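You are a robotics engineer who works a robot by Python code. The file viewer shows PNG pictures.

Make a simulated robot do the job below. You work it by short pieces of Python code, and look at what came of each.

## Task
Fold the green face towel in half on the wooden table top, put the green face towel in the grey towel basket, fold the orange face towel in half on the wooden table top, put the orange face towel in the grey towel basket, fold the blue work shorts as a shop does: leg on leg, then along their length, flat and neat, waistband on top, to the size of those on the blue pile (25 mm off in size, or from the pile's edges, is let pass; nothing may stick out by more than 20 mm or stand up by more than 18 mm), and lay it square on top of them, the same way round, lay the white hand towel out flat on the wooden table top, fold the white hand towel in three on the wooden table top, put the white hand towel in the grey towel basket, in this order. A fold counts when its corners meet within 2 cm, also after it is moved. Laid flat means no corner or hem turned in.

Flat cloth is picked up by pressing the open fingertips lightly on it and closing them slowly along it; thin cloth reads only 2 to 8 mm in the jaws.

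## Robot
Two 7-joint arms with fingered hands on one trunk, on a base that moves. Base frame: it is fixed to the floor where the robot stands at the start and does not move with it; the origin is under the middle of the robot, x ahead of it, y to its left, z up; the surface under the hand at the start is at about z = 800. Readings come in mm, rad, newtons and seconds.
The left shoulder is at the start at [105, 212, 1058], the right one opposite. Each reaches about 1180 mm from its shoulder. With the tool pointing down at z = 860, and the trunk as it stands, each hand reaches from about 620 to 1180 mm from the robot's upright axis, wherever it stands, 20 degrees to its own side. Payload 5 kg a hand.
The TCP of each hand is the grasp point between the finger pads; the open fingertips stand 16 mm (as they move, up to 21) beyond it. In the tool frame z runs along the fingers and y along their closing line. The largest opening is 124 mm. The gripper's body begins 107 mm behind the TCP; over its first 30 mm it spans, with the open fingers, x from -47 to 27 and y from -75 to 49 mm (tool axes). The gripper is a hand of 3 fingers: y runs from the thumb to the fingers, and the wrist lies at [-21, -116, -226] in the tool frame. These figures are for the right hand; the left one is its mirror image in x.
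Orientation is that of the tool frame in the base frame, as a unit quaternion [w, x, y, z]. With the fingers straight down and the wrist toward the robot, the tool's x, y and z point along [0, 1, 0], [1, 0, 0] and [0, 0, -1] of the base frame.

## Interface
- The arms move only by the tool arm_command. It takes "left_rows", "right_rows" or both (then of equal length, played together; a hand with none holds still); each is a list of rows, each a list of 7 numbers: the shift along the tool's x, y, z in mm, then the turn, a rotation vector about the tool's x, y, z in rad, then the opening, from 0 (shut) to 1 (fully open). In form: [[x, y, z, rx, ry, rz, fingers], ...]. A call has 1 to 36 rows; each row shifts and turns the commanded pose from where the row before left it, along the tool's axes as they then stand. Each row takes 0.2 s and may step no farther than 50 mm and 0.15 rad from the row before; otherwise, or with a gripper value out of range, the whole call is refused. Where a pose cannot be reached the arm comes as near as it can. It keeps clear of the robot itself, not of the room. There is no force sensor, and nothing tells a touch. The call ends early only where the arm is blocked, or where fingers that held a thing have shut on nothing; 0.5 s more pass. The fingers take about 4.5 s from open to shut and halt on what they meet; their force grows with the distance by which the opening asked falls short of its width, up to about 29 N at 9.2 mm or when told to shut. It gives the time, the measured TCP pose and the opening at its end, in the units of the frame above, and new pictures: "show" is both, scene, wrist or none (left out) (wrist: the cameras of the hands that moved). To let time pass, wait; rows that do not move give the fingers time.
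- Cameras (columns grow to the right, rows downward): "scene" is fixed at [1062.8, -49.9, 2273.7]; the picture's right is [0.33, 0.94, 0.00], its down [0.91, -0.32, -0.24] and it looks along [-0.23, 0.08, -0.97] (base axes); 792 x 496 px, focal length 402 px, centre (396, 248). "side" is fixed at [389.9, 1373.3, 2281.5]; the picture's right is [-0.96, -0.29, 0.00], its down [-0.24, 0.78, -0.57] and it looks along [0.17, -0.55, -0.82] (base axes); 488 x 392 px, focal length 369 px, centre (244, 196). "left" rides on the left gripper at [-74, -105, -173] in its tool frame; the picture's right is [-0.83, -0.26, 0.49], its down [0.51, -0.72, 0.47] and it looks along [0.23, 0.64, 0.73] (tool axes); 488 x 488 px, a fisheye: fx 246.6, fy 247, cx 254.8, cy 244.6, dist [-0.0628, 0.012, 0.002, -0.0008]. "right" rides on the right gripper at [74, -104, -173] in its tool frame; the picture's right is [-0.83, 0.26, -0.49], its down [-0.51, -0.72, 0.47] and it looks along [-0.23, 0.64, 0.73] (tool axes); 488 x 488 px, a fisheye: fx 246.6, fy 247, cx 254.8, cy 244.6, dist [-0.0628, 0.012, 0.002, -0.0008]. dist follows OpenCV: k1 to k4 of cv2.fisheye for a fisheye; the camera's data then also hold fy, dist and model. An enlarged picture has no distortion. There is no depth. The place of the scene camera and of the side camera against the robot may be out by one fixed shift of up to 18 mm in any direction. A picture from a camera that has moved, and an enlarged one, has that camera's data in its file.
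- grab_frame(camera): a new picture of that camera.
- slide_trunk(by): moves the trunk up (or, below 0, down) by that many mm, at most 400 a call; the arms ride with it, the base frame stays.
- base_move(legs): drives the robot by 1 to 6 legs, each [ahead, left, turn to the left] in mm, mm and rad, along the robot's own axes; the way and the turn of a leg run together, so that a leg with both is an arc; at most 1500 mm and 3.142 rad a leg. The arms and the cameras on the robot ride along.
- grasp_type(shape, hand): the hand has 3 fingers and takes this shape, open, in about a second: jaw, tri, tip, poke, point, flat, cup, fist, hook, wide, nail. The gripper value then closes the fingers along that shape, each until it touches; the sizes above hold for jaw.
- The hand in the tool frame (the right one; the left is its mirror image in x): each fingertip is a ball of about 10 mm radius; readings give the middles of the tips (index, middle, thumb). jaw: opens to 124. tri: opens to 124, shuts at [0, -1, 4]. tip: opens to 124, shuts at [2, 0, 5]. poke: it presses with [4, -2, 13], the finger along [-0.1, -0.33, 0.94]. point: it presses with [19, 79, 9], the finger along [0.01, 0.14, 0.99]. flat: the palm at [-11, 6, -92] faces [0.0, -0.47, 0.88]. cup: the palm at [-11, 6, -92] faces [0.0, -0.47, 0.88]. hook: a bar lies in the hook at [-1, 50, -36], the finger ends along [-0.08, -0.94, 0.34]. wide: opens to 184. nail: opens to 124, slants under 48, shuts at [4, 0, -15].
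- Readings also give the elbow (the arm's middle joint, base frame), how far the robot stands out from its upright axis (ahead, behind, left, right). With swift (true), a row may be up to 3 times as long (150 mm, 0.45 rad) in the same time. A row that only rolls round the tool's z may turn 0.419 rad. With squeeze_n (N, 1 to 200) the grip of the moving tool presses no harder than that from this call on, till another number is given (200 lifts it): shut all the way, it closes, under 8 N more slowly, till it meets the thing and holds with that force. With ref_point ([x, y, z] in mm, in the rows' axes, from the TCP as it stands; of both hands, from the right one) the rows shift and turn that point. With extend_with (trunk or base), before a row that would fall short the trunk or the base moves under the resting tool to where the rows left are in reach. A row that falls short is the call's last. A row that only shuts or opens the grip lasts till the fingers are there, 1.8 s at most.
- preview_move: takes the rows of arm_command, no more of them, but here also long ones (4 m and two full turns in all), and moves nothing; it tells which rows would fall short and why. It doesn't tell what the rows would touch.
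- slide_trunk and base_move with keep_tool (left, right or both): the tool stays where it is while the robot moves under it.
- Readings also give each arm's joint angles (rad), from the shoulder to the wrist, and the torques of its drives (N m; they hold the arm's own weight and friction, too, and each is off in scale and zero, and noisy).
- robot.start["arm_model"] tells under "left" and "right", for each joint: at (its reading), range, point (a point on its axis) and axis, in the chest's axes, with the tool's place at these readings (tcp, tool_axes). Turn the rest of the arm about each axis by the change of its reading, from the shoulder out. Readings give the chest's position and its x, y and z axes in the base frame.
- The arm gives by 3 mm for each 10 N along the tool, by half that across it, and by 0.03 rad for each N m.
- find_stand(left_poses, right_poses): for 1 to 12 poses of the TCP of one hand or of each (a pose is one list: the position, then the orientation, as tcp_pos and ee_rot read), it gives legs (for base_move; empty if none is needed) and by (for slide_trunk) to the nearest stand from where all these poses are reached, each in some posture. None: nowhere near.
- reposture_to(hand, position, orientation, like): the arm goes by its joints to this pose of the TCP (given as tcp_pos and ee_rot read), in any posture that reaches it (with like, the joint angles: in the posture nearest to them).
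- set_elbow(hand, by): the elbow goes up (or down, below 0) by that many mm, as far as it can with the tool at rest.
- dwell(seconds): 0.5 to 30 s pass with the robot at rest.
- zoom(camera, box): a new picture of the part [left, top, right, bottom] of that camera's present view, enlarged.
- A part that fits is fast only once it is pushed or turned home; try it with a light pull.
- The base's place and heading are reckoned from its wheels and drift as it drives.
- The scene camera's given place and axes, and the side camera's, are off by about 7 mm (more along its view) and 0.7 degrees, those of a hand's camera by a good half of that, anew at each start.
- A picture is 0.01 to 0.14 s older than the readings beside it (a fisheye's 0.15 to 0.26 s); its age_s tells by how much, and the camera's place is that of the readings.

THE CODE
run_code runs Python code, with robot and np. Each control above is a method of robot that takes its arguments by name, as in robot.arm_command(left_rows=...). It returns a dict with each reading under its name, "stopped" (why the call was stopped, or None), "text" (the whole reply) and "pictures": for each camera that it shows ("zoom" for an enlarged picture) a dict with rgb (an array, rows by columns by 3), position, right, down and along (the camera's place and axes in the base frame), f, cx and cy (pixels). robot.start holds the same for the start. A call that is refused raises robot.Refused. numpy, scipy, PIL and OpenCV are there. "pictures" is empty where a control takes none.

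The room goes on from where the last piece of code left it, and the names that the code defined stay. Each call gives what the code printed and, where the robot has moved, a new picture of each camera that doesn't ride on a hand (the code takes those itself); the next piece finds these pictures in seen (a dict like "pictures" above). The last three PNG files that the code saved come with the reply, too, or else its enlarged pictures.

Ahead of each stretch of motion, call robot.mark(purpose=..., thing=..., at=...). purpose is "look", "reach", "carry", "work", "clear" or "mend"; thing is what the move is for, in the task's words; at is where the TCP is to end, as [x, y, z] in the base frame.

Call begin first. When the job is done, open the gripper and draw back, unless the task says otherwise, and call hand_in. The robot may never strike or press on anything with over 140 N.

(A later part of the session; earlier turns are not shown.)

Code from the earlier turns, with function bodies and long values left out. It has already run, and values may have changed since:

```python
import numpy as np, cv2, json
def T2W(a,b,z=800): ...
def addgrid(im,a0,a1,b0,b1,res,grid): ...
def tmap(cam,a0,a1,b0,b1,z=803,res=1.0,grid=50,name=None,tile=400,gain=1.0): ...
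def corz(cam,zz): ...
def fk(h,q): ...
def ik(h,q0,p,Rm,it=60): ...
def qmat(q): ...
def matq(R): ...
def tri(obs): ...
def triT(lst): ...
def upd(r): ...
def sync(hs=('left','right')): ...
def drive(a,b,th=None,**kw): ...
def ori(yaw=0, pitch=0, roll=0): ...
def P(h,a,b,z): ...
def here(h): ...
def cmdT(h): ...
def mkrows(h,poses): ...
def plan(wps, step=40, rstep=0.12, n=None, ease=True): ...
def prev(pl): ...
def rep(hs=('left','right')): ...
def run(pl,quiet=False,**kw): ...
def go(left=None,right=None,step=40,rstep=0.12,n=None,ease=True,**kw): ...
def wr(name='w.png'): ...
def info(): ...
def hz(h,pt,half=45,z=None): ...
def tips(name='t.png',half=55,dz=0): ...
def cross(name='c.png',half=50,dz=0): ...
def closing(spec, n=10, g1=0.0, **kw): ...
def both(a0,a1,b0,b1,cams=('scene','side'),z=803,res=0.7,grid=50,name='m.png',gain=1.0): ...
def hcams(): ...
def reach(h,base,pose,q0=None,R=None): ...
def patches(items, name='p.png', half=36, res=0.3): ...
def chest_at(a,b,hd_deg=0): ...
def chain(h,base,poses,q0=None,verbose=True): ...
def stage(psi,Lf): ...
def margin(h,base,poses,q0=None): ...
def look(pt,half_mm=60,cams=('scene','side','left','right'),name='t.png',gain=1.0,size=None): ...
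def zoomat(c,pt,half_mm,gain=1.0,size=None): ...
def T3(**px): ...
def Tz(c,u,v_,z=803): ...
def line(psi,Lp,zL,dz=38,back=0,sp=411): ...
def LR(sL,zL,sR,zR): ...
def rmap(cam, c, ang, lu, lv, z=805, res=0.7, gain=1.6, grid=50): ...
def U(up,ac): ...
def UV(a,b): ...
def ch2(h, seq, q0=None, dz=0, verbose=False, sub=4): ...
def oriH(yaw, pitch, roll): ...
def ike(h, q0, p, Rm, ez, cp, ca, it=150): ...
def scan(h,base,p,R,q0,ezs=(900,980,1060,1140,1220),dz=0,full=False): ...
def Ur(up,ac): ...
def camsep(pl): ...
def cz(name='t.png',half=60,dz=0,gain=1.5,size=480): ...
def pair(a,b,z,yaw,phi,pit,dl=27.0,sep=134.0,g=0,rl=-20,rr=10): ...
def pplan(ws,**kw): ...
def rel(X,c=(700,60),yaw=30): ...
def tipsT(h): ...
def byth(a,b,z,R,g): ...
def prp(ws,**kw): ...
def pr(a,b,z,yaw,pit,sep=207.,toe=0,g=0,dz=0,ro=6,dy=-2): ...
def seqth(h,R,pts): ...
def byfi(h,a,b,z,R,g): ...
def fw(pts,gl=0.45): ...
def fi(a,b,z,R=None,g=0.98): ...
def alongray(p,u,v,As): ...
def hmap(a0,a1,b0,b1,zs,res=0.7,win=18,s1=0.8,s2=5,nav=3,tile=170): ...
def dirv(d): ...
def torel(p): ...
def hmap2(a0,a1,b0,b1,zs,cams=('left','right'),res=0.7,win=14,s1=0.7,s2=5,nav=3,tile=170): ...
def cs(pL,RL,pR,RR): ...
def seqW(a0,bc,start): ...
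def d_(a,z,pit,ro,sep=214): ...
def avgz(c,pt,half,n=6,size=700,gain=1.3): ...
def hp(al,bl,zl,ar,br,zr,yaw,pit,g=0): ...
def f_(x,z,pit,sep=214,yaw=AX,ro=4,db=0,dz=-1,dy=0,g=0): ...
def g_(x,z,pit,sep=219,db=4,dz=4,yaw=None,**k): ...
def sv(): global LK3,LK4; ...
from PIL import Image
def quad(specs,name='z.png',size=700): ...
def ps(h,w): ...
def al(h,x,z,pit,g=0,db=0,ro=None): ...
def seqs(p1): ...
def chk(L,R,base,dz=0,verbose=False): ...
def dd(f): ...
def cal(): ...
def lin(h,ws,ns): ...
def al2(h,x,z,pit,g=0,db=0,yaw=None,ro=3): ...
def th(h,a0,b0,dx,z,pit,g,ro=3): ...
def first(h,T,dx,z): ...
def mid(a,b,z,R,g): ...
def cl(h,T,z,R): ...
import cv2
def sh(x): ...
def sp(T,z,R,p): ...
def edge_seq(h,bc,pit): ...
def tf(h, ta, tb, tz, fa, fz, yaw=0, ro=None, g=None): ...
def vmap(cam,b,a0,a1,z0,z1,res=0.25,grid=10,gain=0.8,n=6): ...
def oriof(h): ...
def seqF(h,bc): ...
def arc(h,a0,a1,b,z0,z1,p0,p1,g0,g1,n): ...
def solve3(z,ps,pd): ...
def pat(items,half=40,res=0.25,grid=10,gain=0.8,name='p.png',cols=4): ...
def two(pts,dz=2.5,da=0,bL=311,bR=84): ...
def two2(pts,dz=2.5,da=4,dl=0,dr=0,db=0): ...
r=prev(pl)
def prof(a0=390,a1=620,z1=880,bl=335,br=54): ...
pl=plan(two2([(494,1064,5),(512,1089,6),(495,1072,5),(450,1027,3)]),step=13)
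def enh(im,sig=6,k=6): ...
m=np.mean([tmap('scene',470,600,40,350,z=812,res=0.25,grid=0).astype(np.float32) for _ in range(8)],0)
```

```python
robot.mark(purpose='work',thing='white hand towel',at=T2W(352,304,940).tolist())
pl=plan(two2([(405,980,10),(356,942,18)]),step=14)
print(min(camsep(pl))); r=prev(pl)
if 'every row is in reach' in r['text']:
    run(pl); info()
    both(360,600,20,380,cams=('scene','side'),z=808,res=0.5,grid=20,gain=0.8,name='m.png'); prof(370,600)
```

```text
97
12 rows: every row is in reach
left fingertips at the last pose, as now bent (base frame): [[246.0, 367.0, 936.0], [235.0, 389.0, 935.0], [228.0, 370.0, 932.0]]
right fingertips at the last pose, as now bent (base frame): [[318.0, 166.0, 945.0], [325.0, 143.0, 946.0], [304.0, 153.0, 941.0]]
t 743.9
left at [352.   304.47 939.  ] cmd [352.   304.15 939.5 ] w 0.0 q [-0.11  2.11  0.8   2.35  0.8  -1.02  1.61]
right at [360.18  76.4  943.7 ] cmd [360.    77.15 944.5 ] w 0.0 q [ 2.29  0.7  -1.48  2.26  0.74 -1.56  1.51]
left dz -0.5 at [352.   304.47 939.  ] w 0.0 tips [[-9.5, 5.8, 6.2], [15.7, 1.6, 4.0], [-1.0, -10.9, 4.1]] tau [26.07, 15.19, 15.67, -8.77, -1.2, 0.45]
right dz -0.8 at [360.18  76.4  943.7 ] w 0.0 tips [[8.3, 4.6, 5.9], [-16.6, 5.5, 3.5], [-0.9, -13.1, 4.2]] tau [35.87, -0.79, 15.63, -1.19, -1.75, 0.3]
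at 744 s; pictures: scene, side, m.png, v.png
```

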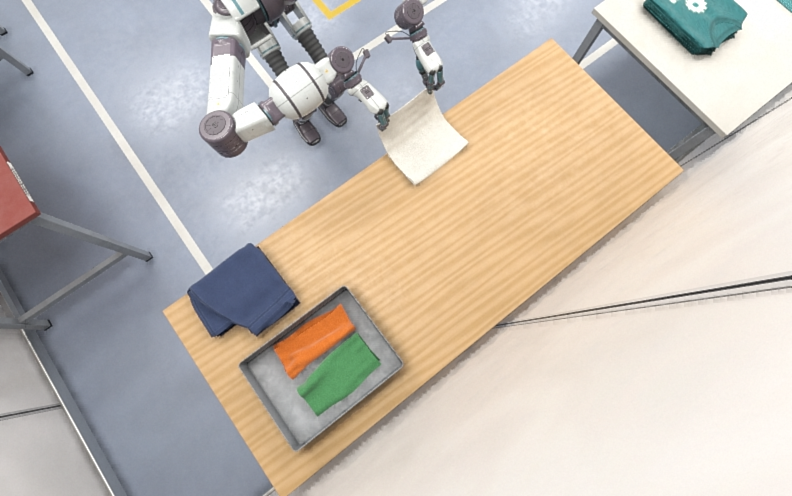

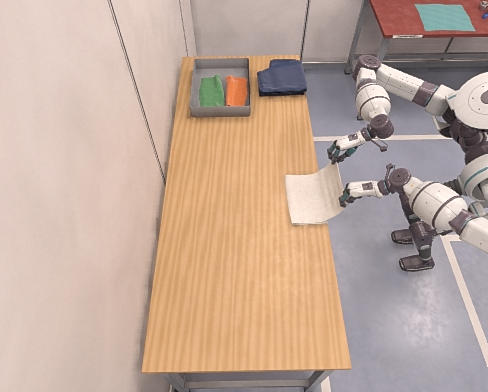

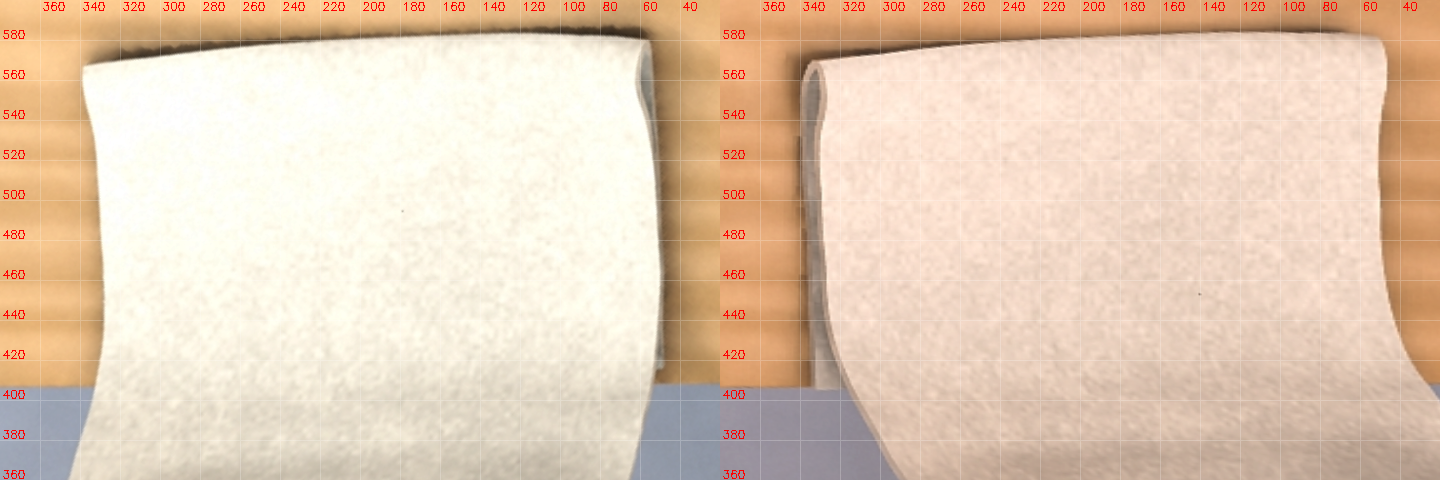

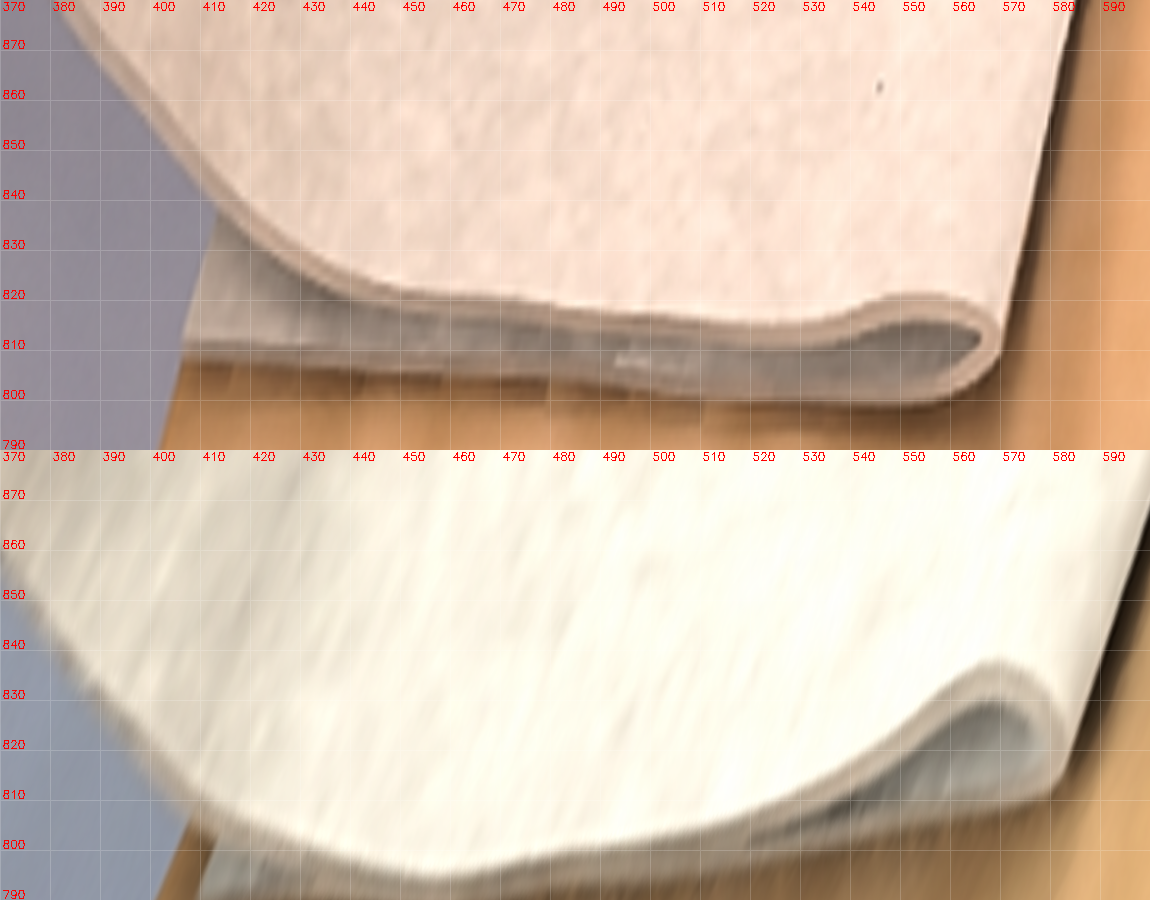

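```python
pl=plan(two2([(343,947,22)]),step=6)
run(pl); info()
both(360,600,20,380,cams=('scene','side'),z=808,res=0.5,grid=20,gain=0.8,name='m.png'); prof(370,600)
```

```text
t 745.4
left at [338.98 304.04 944.2 ] cmd [339.   303.69 944.5 ] w 0.0 q [-0.11  2.08  0.8   2.41  0.68 -1.06  1.67]
right at [347.13  75.86 949.4 ] cmd [347.    76.69 949.5 ] w 0.0 q [ 2.29  0.71 -1.48  2.32  0.67 -1.59  1.55]
left dz -0.3 at [338.98 304.04 944.2 ] w 0.0 tips [[-9.5, 5.8, 6.2], [15.7, 1.6, 4.0], [-1.0, -10.9, 4.1]] tau [23.89, 14.26, 14.95, -7.88, -1.42, 0.09]
right dz -0.1 at [347.13  75.86 949.4 ] w 0.0 tips [[8.3, 4.6, 5.9], [-16.6, 5.5, 3.5], [-0.9, -13.1, 4.2]] tau [35.03, -0.79, 16.01, -2.99, -1.85, 0.02]
at 746 s; pictures: scene, side, m.png, v.png
```

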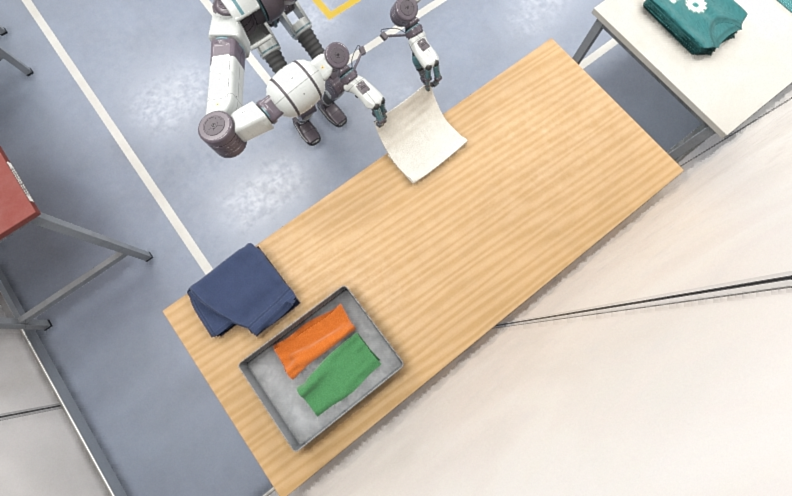

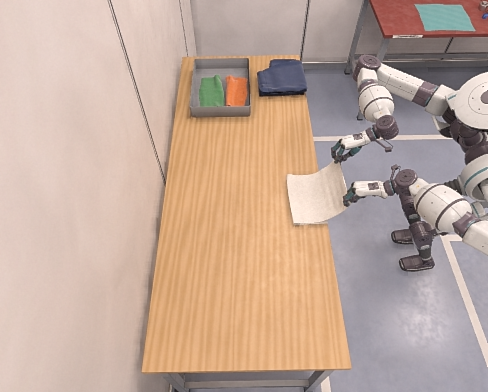

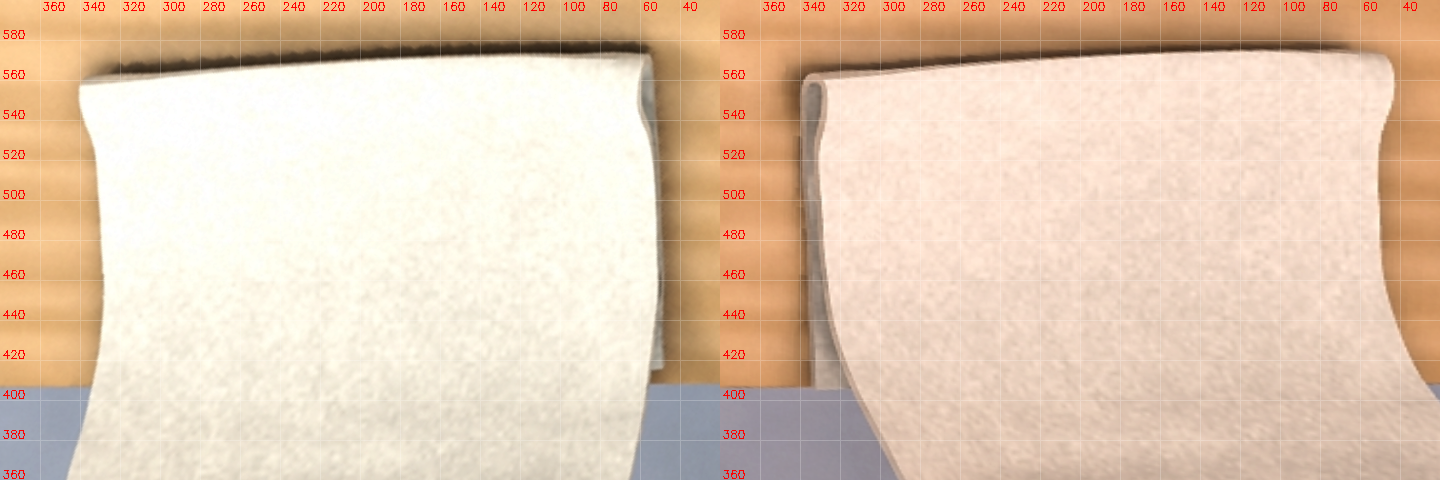

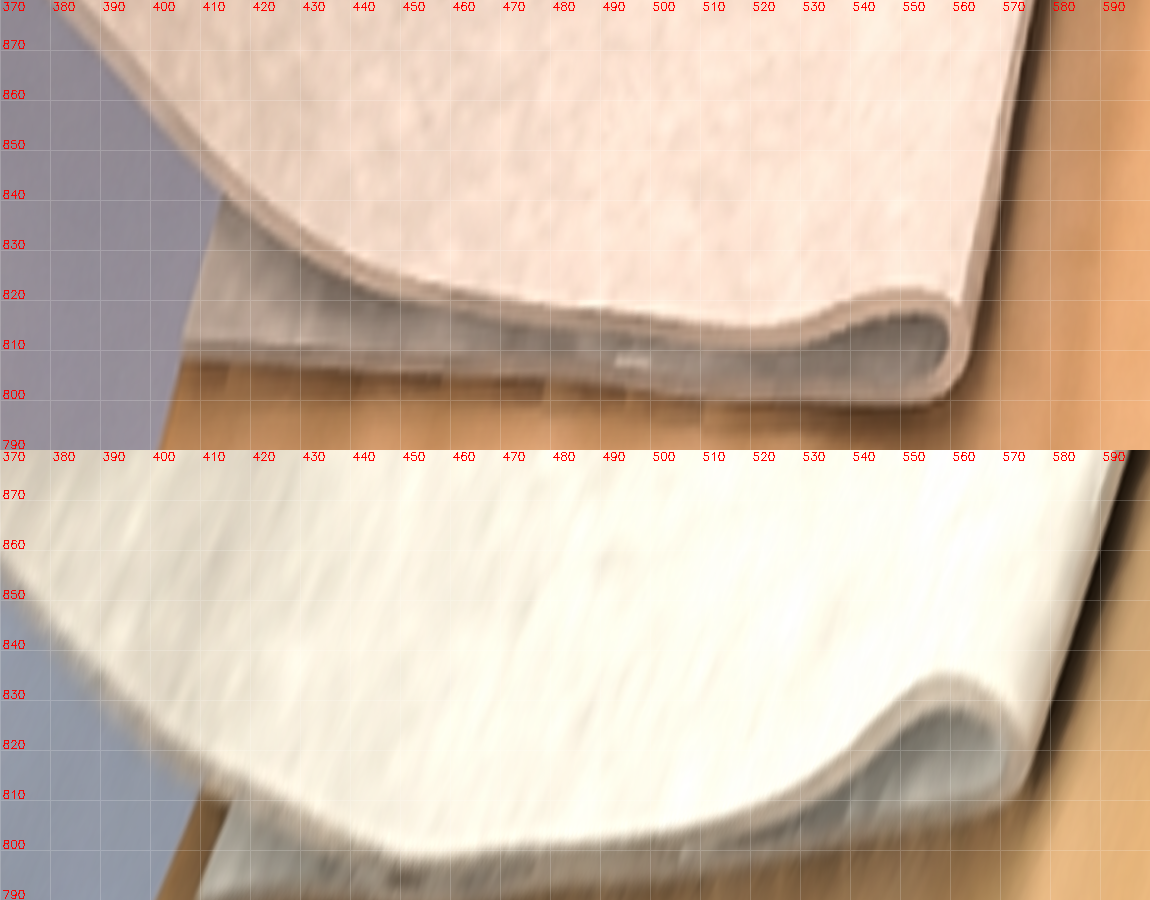

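```python
print(tipsT('left'),tipsT('right'))
pat([(c,335,b,952) for b in (320,58) for c in ('scene','side')]+[(c,385,b,875) for b in (325,52) for c in ('scene','side')],half=45,res=0.26)
Image.fromarray(np.vstack([vmap('side',328,300,590,790,980,res=0.3,n=4),vmap('scene',50,300,590,790,980,res=0.3,n=4)])).save('v.png')
```

```text
[[346.8 294.5 941.1]
 [341.8 319.6 940.4]
 [330.5 302.6 936.3]] [[353.2  84.6 945.9]
 [354.3  59.6 947.6]
 [336.6  74.8 940.6]]
at 746 s; pictures: p.png, v.png
```

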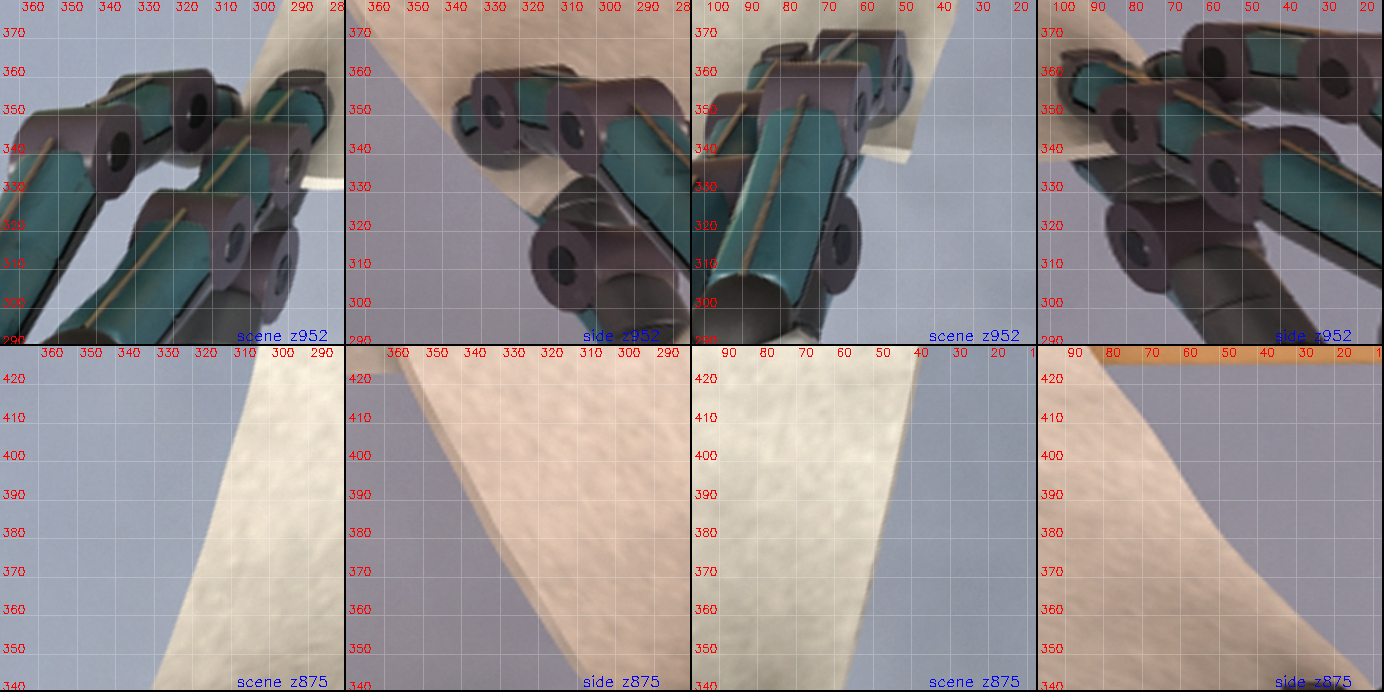

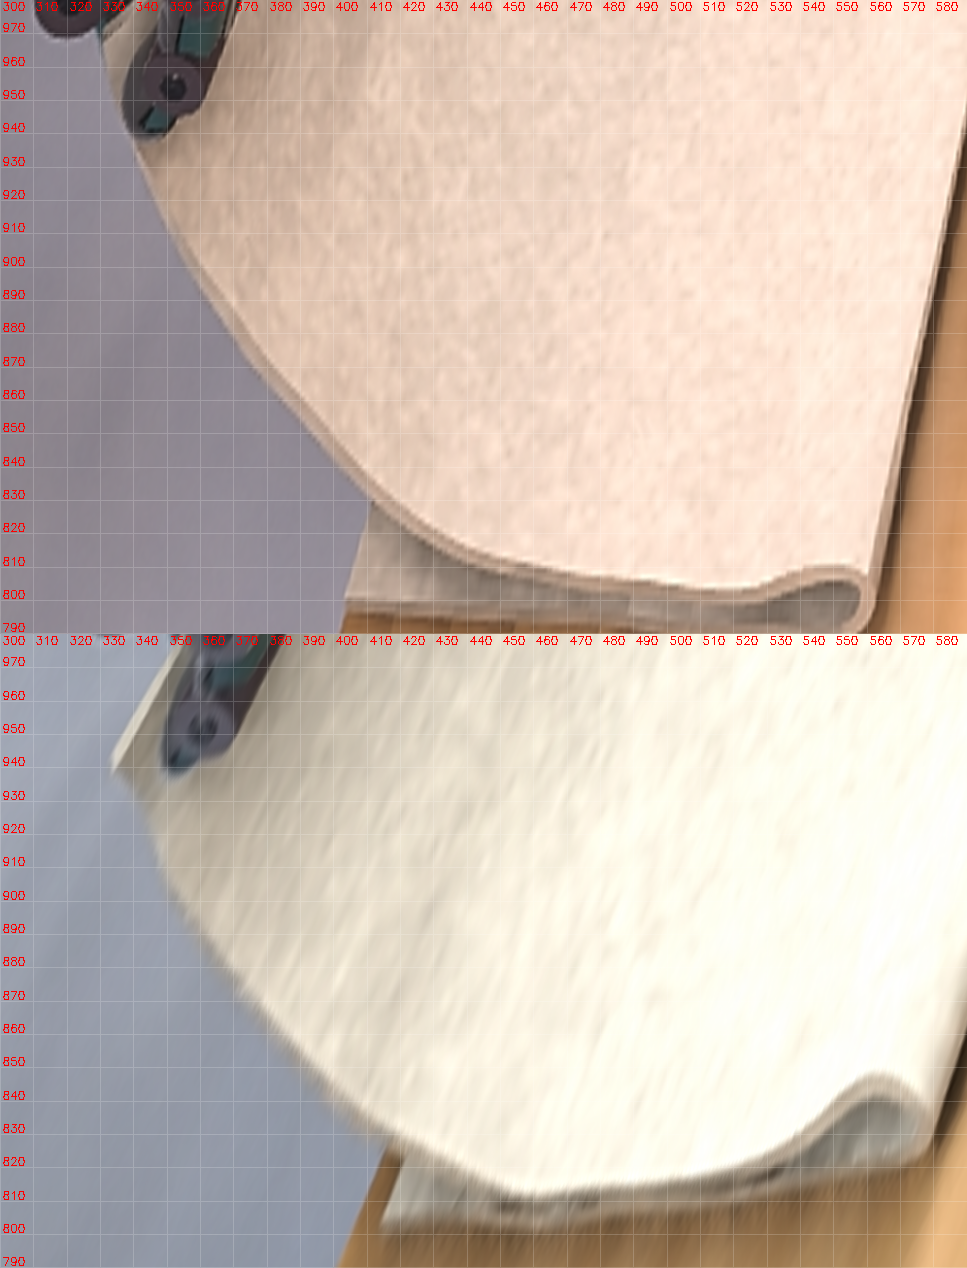

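```python
robot.mark(purpose='work',thing='white hand towel',at=T2W(487,309,882).tolist())
p1=plan(two2([(342,947,22)],dr=-4.5),n=2,ease=False); run(p1,quiet=True)
pl=plan(two2([(385,957,14),(413,962,6),(445,930,-2),(491,884,-10)],dr=-2),step=14)
print(min(camsep(pl))); run(pl); info()
both(360,600,20,380,cams=('scene','side'),z=808,res=0.5,grid=20,gain=0.8,name='m.png'); prof(370,600,z1=900)
quad([('left',(420,310,812),60,1.0),('right',(425,75,812),60,1.1)])
```

```text
97
t 751.0
left at [487.03 309.12 880.7 ] cmd [487.   308.87 881.5 ] w 0.0 q [-0.31  2.42  0.83  1.7   1.62 -0.88  0.97]
right at [493.47  81.17 885.1 ] cmd [493.    81.87 886.5 ] w 0.0 q [ 2.25  0.53 -1.45  1.62  1.2  -1.45  1.09]
left dz -0.8 at [487.03 309.12 880.7 ] w 0.0 tips [[-9.5, 5.8, 6.2], [15.7, 1.6, 4.0], [-1.0, -10.9, 4.1]] tau [39.16, 8.14, 16.26, -10.66, -0.46, 1.42]
right dz -1.4 at [493.47  81.17 885.1 ] w 0.0 tips [[8.3, 4.6, 5.9], [-16.3, 5.0, 4.3], [-0.9, -13.1, 4.2]] tau [45.18, -1.92, 17.11, -1.28, -0.99, 0.61]
at 751 s; pictures: scene, side, m.png, v.png, z.png
```

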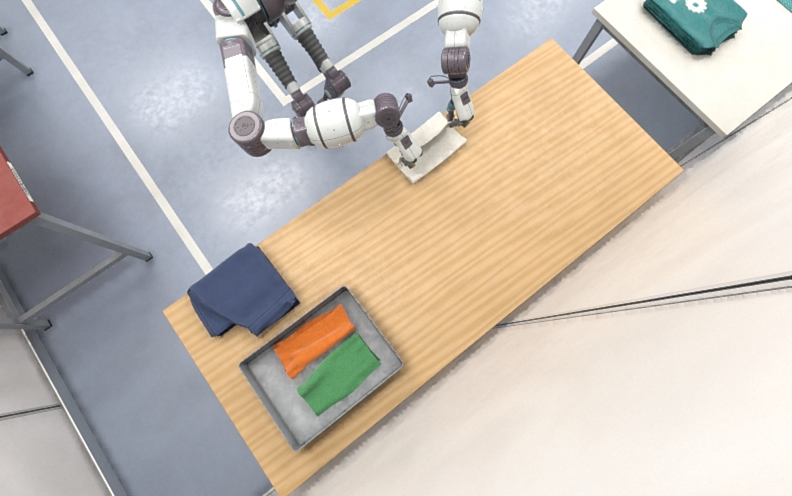

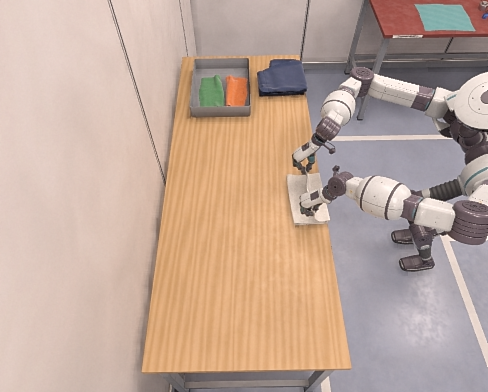

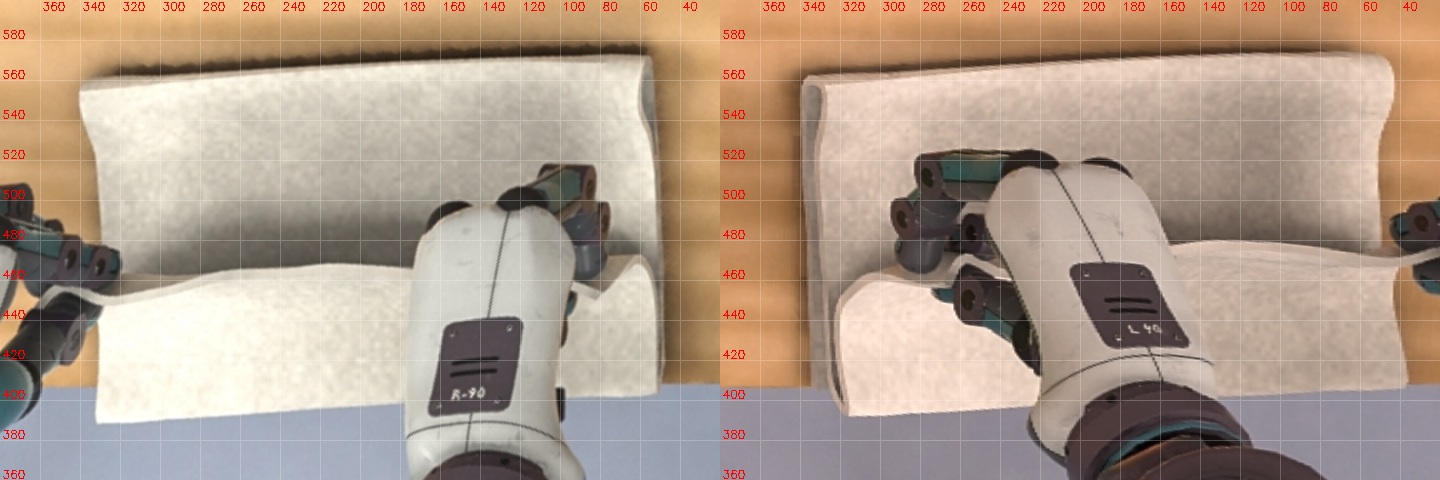

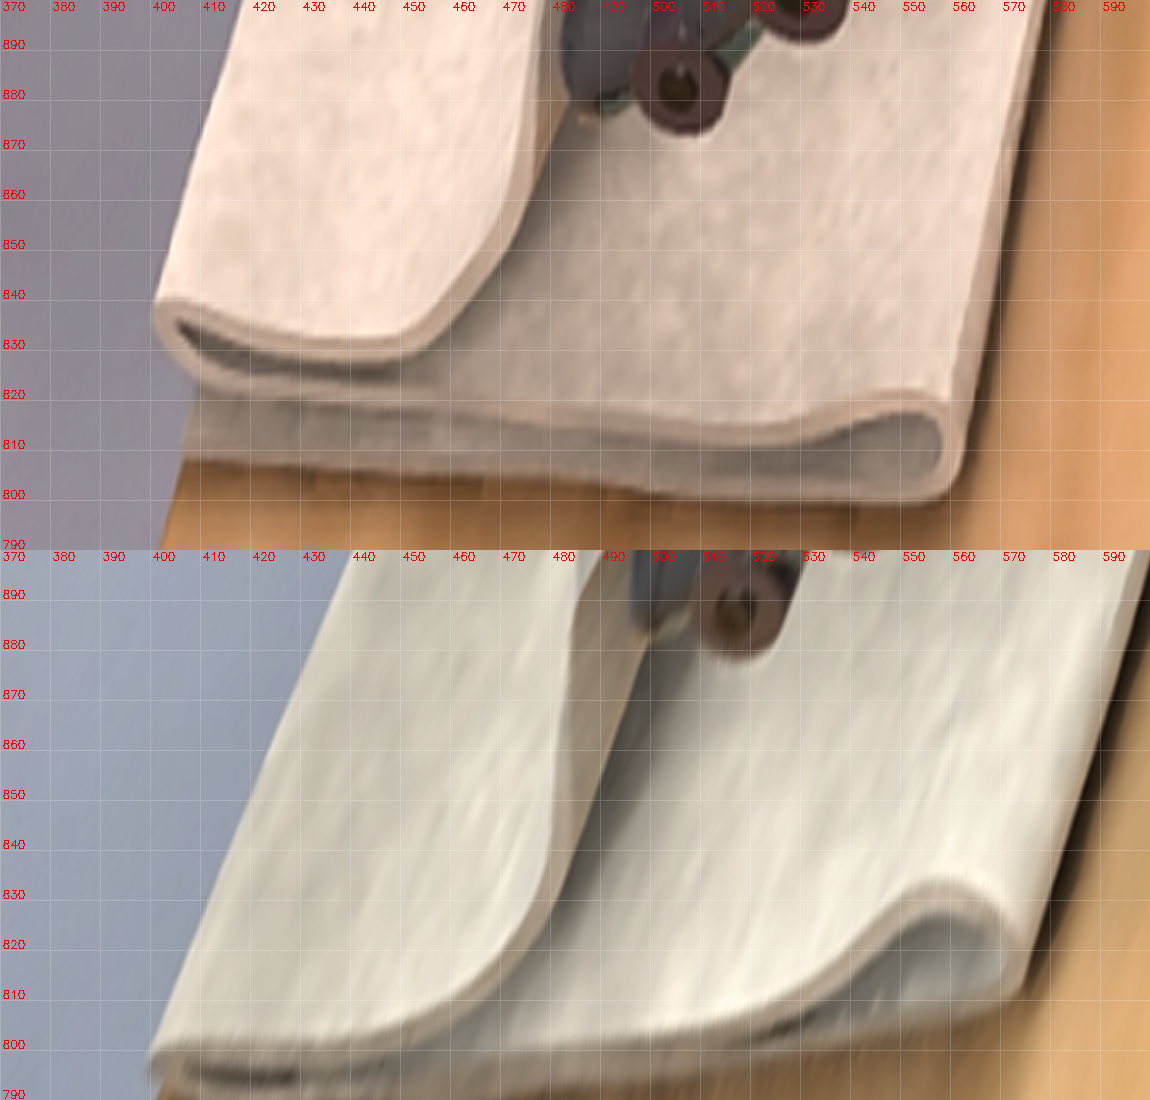

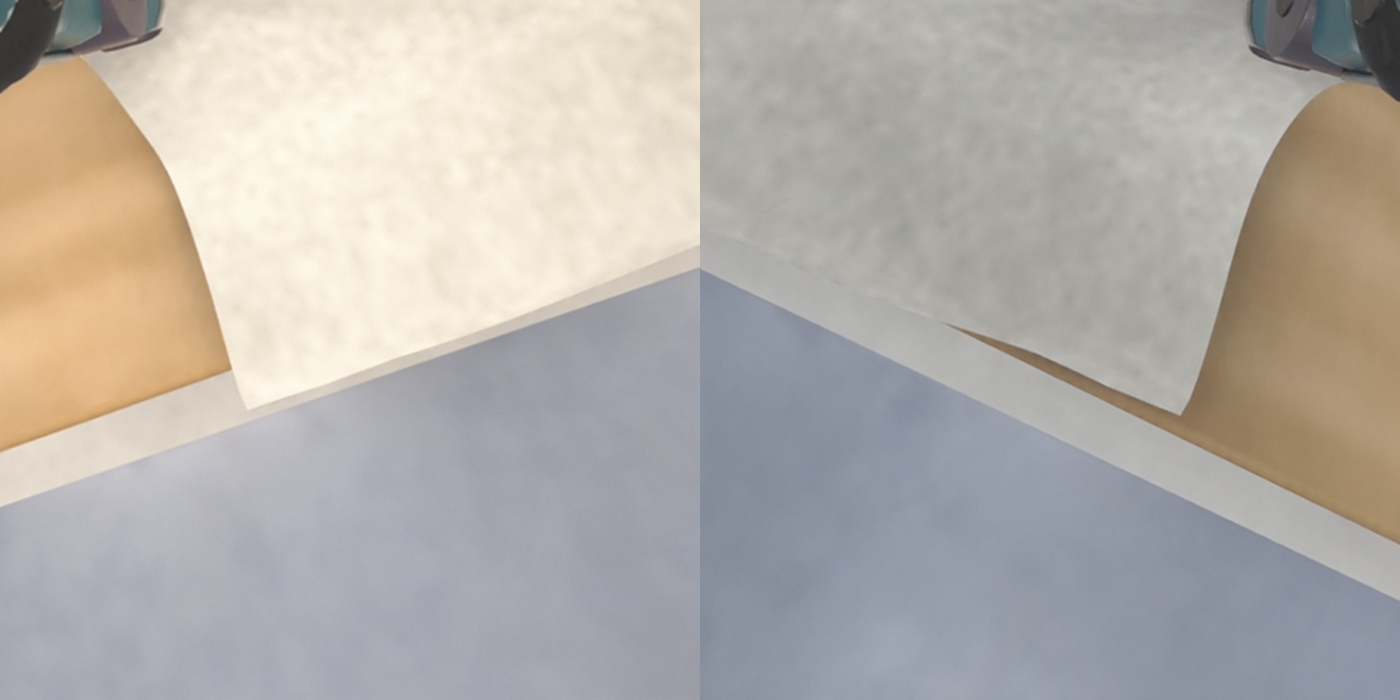

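```python
robot.mark(purpose='work',thing='white hand towel',at=T2W(531,312,845).tolist())
pl=plan({'left':[(531,312.5,845,ori(2,-20,-3),0)],'right':[(547,85,847,ori(2,-20,2),0)]},step=10)
print(min(camsep(pl))); r=prev(pl)
if 'every row is in reach' in r['text']:
    run(pl); info()
    both(360,600,20,380,cams=('scene','side'),z=815,res=0.5,grid=20,gain=0.8,name='m.png'); prof(370,600,z1=900,bl=330,br=52)
    quad([('left',(480,310,820),90,1.0),('right',(490,75,820),90,1.1),('side',(535,325,835),50,0.85),('scene',(550,62,835),50,0.85)])
```

```text
97
9 rows: every row is in reach
left fingertips at the last pose, as now bent (base frame): [[411.0, 427.0, 838.0], [401.0, 449.0, 840.0], [395.0, 430.0, 845.0]]
right fingertips at the last pose, as now bent (base frame): [[491.0, 228.0, 844.0], [498.0, 205.0, 845.0], [478.0, 215.0, 852.0]]
t 753.5
left at [531.59 312.59 844.7 ] cmd [531.  312.5 845. ] w 0.0 q [-0.54  2.49  1.02  1.42  1.76 -1.07  0.74]
right at [547.72  84.44 846.5 ] cmd [547.  85. 847.] w 0.0 q [ 2.21  0.39 -1.45  1.28  1.31 -1.46  0.88]
left dz -0.3 at [531.59 312.59 844.7 ] w 0.0 tips [[-9.5, 5.8, 6.2], [15.7, 1.6, 4.0], [-1.0, -10.9, 4.1]] tau [44.12, 5.45, 17.06, -8.99, -0.2, 1.2]
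right dz -0.5 at [547.72  84.44 846.5 ] w 0.0 tips [[8.3, 4.6, 5.9], [-16.3, 5.0, 4.3], [0.4, -11.4, 4.3]] tau [48.94, -0.47, 15.83, 0.63, -0.5, 0.94]
at 754 s; pictures: scene, side, m.png, v.png, z.png
```

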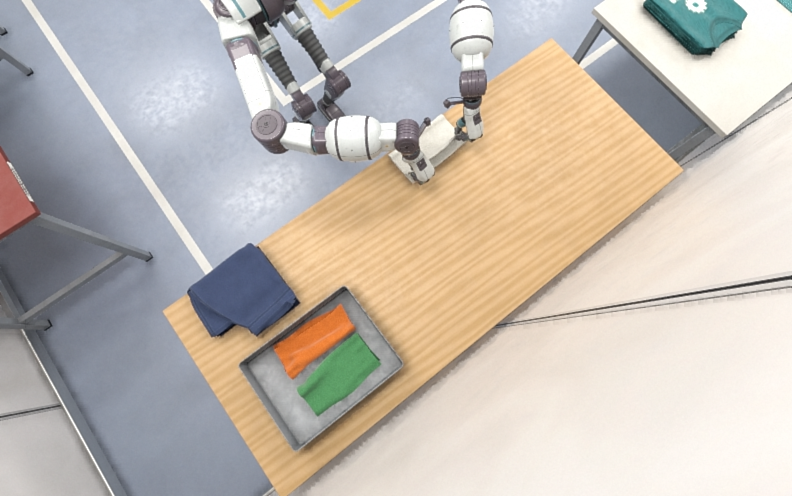

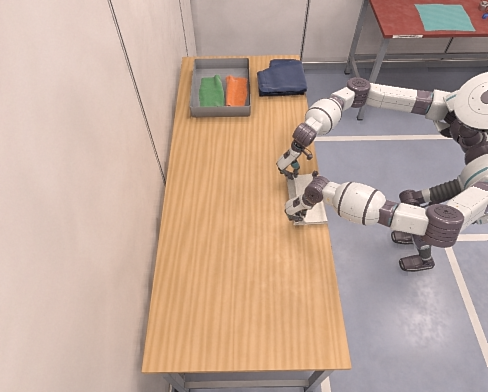

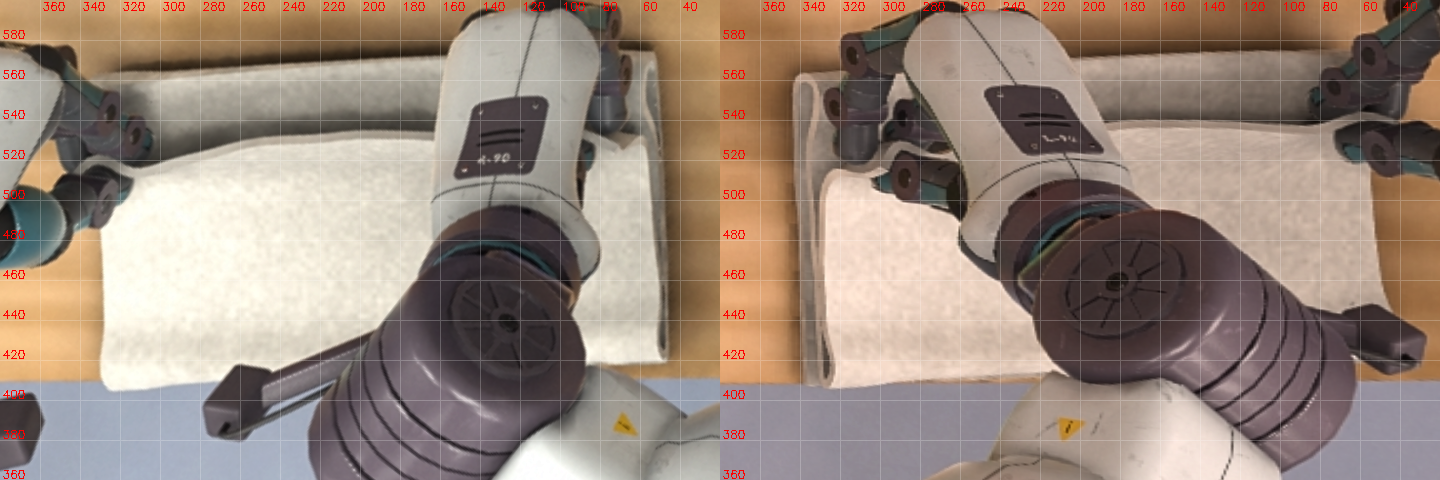

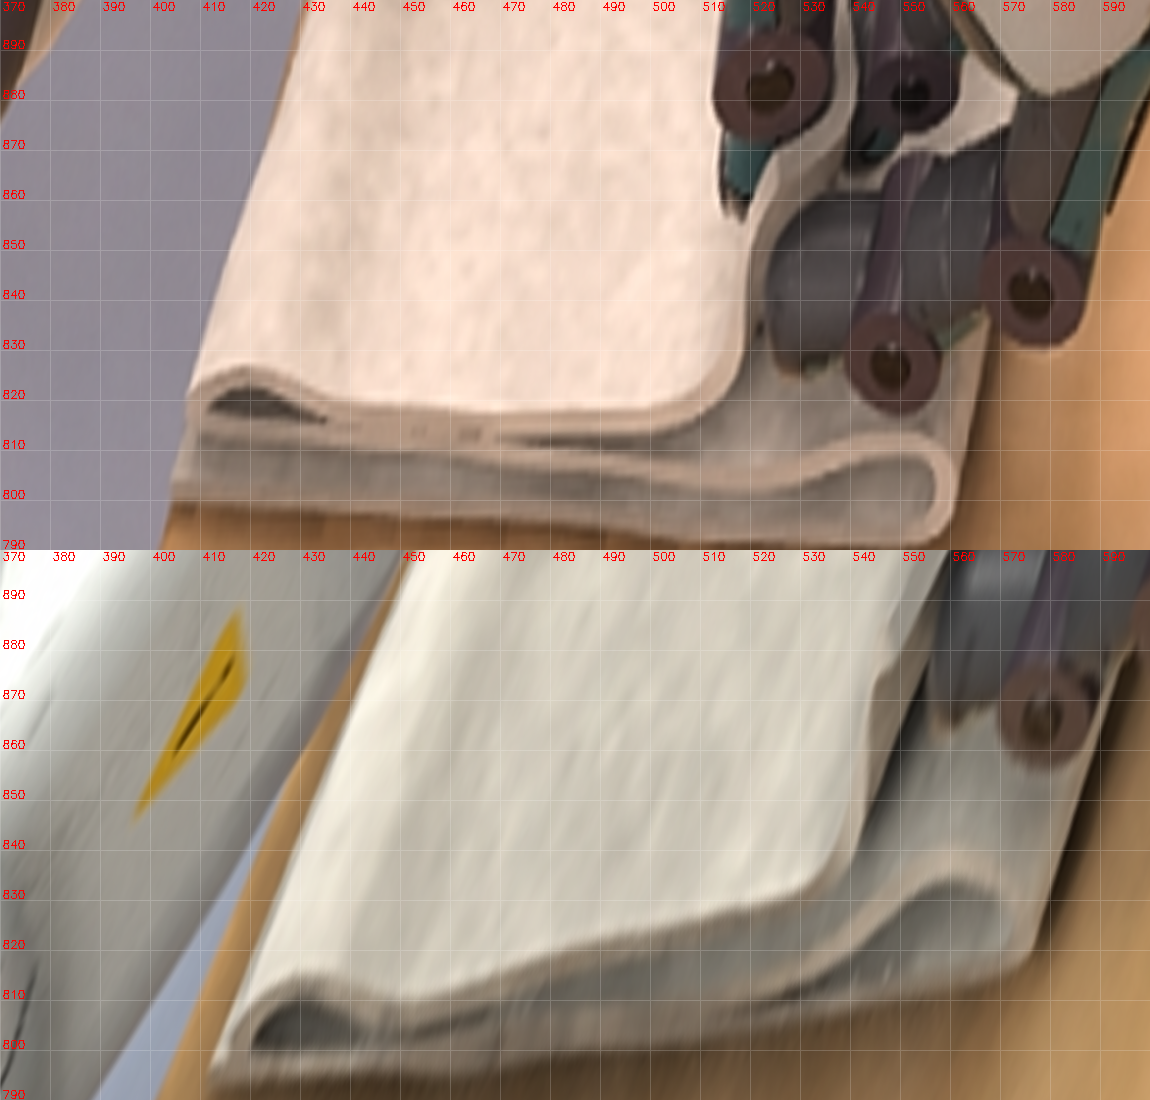

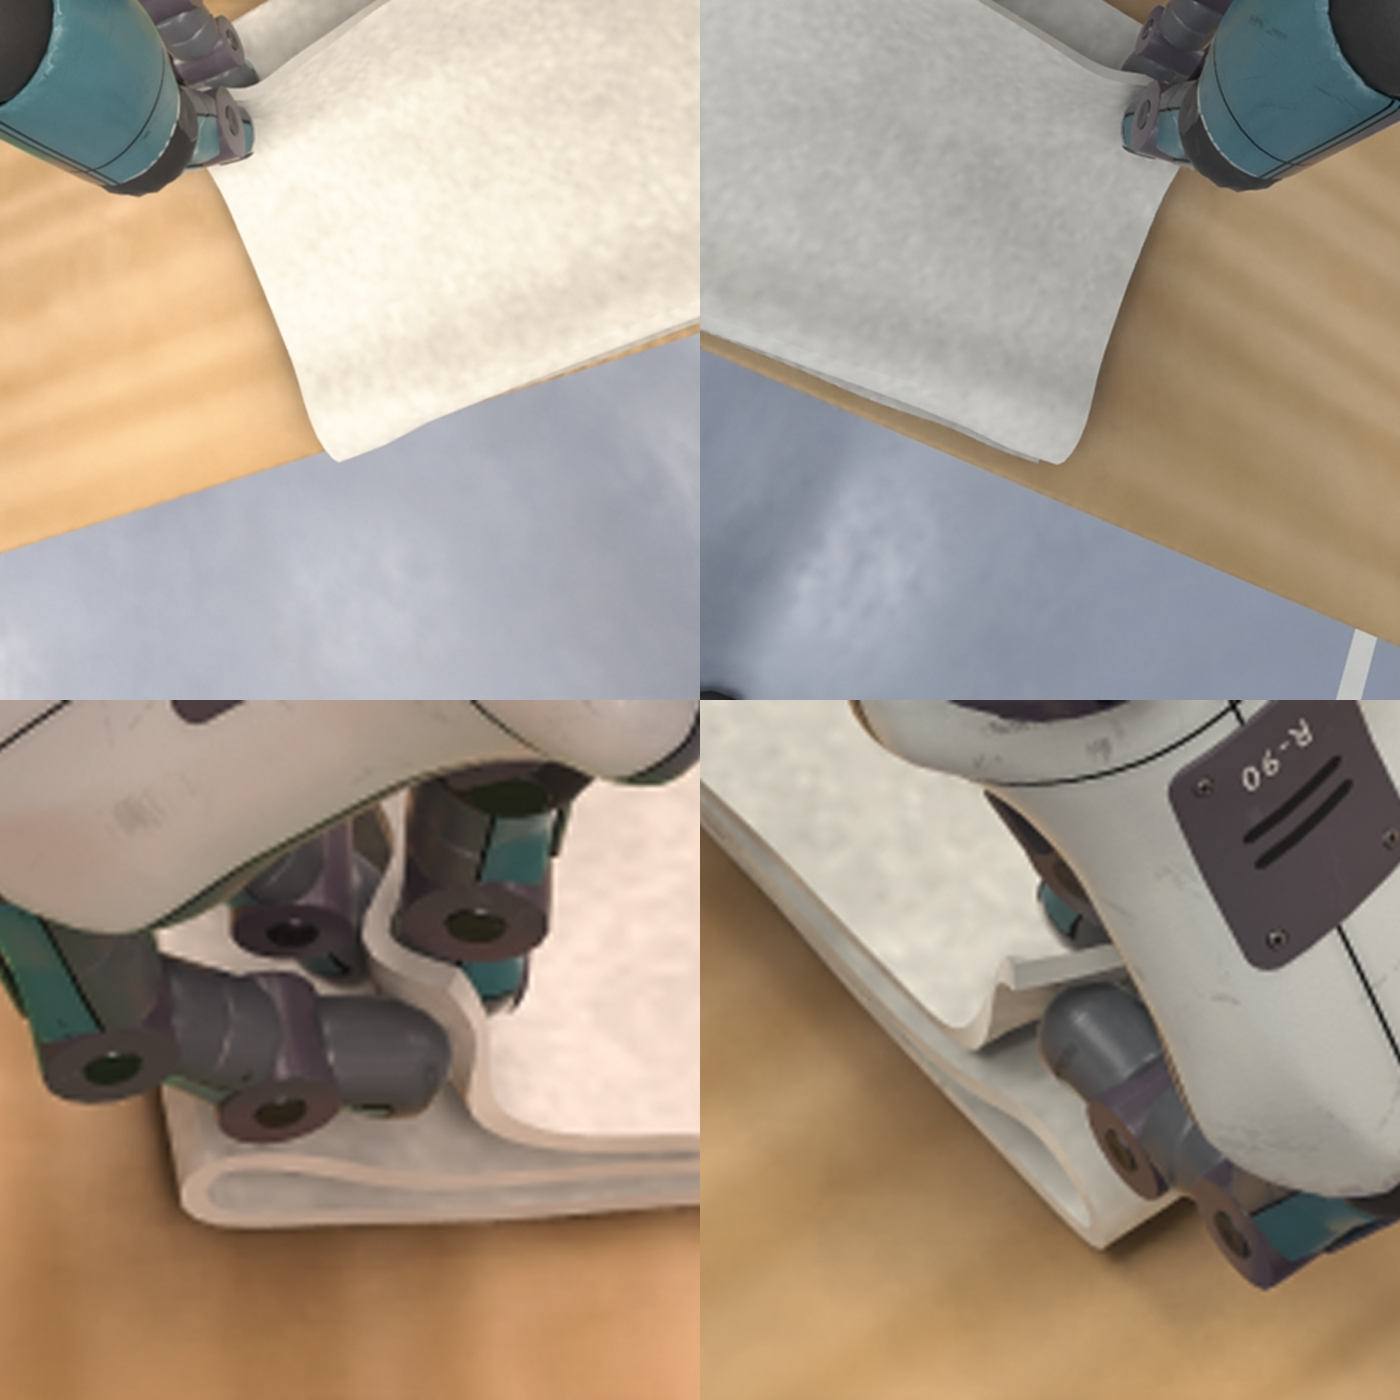

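```python
robot.mark(purpose='clear',thing='white hand towel',at=T2W(555,312,880).tolist())
print(tipsT('left'),tipsT('right'))
Lw=[(536,313.5,845,ori(2,-20,-3),0), tf('left',526,314,847,558,840,yaw=2), tf('left',536,314,846,592,841,yaw=2), tf('left',532,314,868,592,866,yaw=2)]
Rw=[(548,85,847,ori(2,-20,2),0), tf('right',538,84,849,570,842,yaw=2), tf('right',548,84,848,603,843,yaw=2), tf('right',544,84,870,603,868,yaw=2)]
pl={'left':lin('left',Lw,[1,3,4,2]),'right':lin('right',Rw,[1,3,4,2])}
print(camsep(pl)); r=prev(pl)
if 'every row is in reach' in r['text']:
    run(pl); info()
    both(360,600,20,380,cams=('scene','side'),z=815,res=0.5,grid=20,gain=0.8,name='m.png'); prof(370,600,z1=880,bl=333,br=53)
    quad([('left',(500,310,820),90,1.0),('right',(510,75,820),90,1.1),('side',(545,330,820),50,0.85),('scene',(555,58,820),50,0.85)])
```

```text
[[535.4 302.9 837.4]
 [531.  328.  839.6]
 [520.  311.  844.6]] [[549.8  93.  839.7]
 [551.3  68.4 840.2]
 [535.5  84.6 846.4]]
[99, 100, 100, 101, 101, 101, 101, 101, 101, 101]
10 rows: every row is in reach
left fingertips at the last pose, as now bent (base frame): [[442.0, 440.0, 866.0], [431.0, 462.0, 866.0], [424.0, 443.0, 867.0]]
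right fingertips at the last pose, as now bent (base frame): [[518.0, 237.0, 872.0], [525.0, 214.0, 873.0], [505.0, 224.0, 873.0]]
t 756.0
left at [562.47 315.51 871.3 ] cmd [562.28 315.24 871.14] w 37.0 q [-0.45  2.42  0.96  1.59  1.41 -0.83  1.02]
right at [574.04  83.86 872.7 ] cmd [573.79  84.92 873.14] w 34.7 q [ 2.24  0.48 -1.49  1.49  1.06 -1.28  1.05]
left dz 0.2 at [562.47 315.51 871.3 ] w 37.0 tips [[-8.9, 28.6, 5.1], [16.7, 28.6, 5.5], [-0.7, -29.1, 4.4]] tau [41.56, 6.21, 17.53, -9.5, -0.51, 1.63]
right dz -0.4 at [574.04  83.86 872.7 ] w 34.7 tips [[8.8, 28.2, 5.4], [-16.3, 28.9, 4.8], [-0.3, -29.8, 3.9]] tau [45.7, -1.19, 18.05, -0.55, -1.13, 0.79]
at 756 s; pictures: scene, side, m.png, v.png, z.png
```

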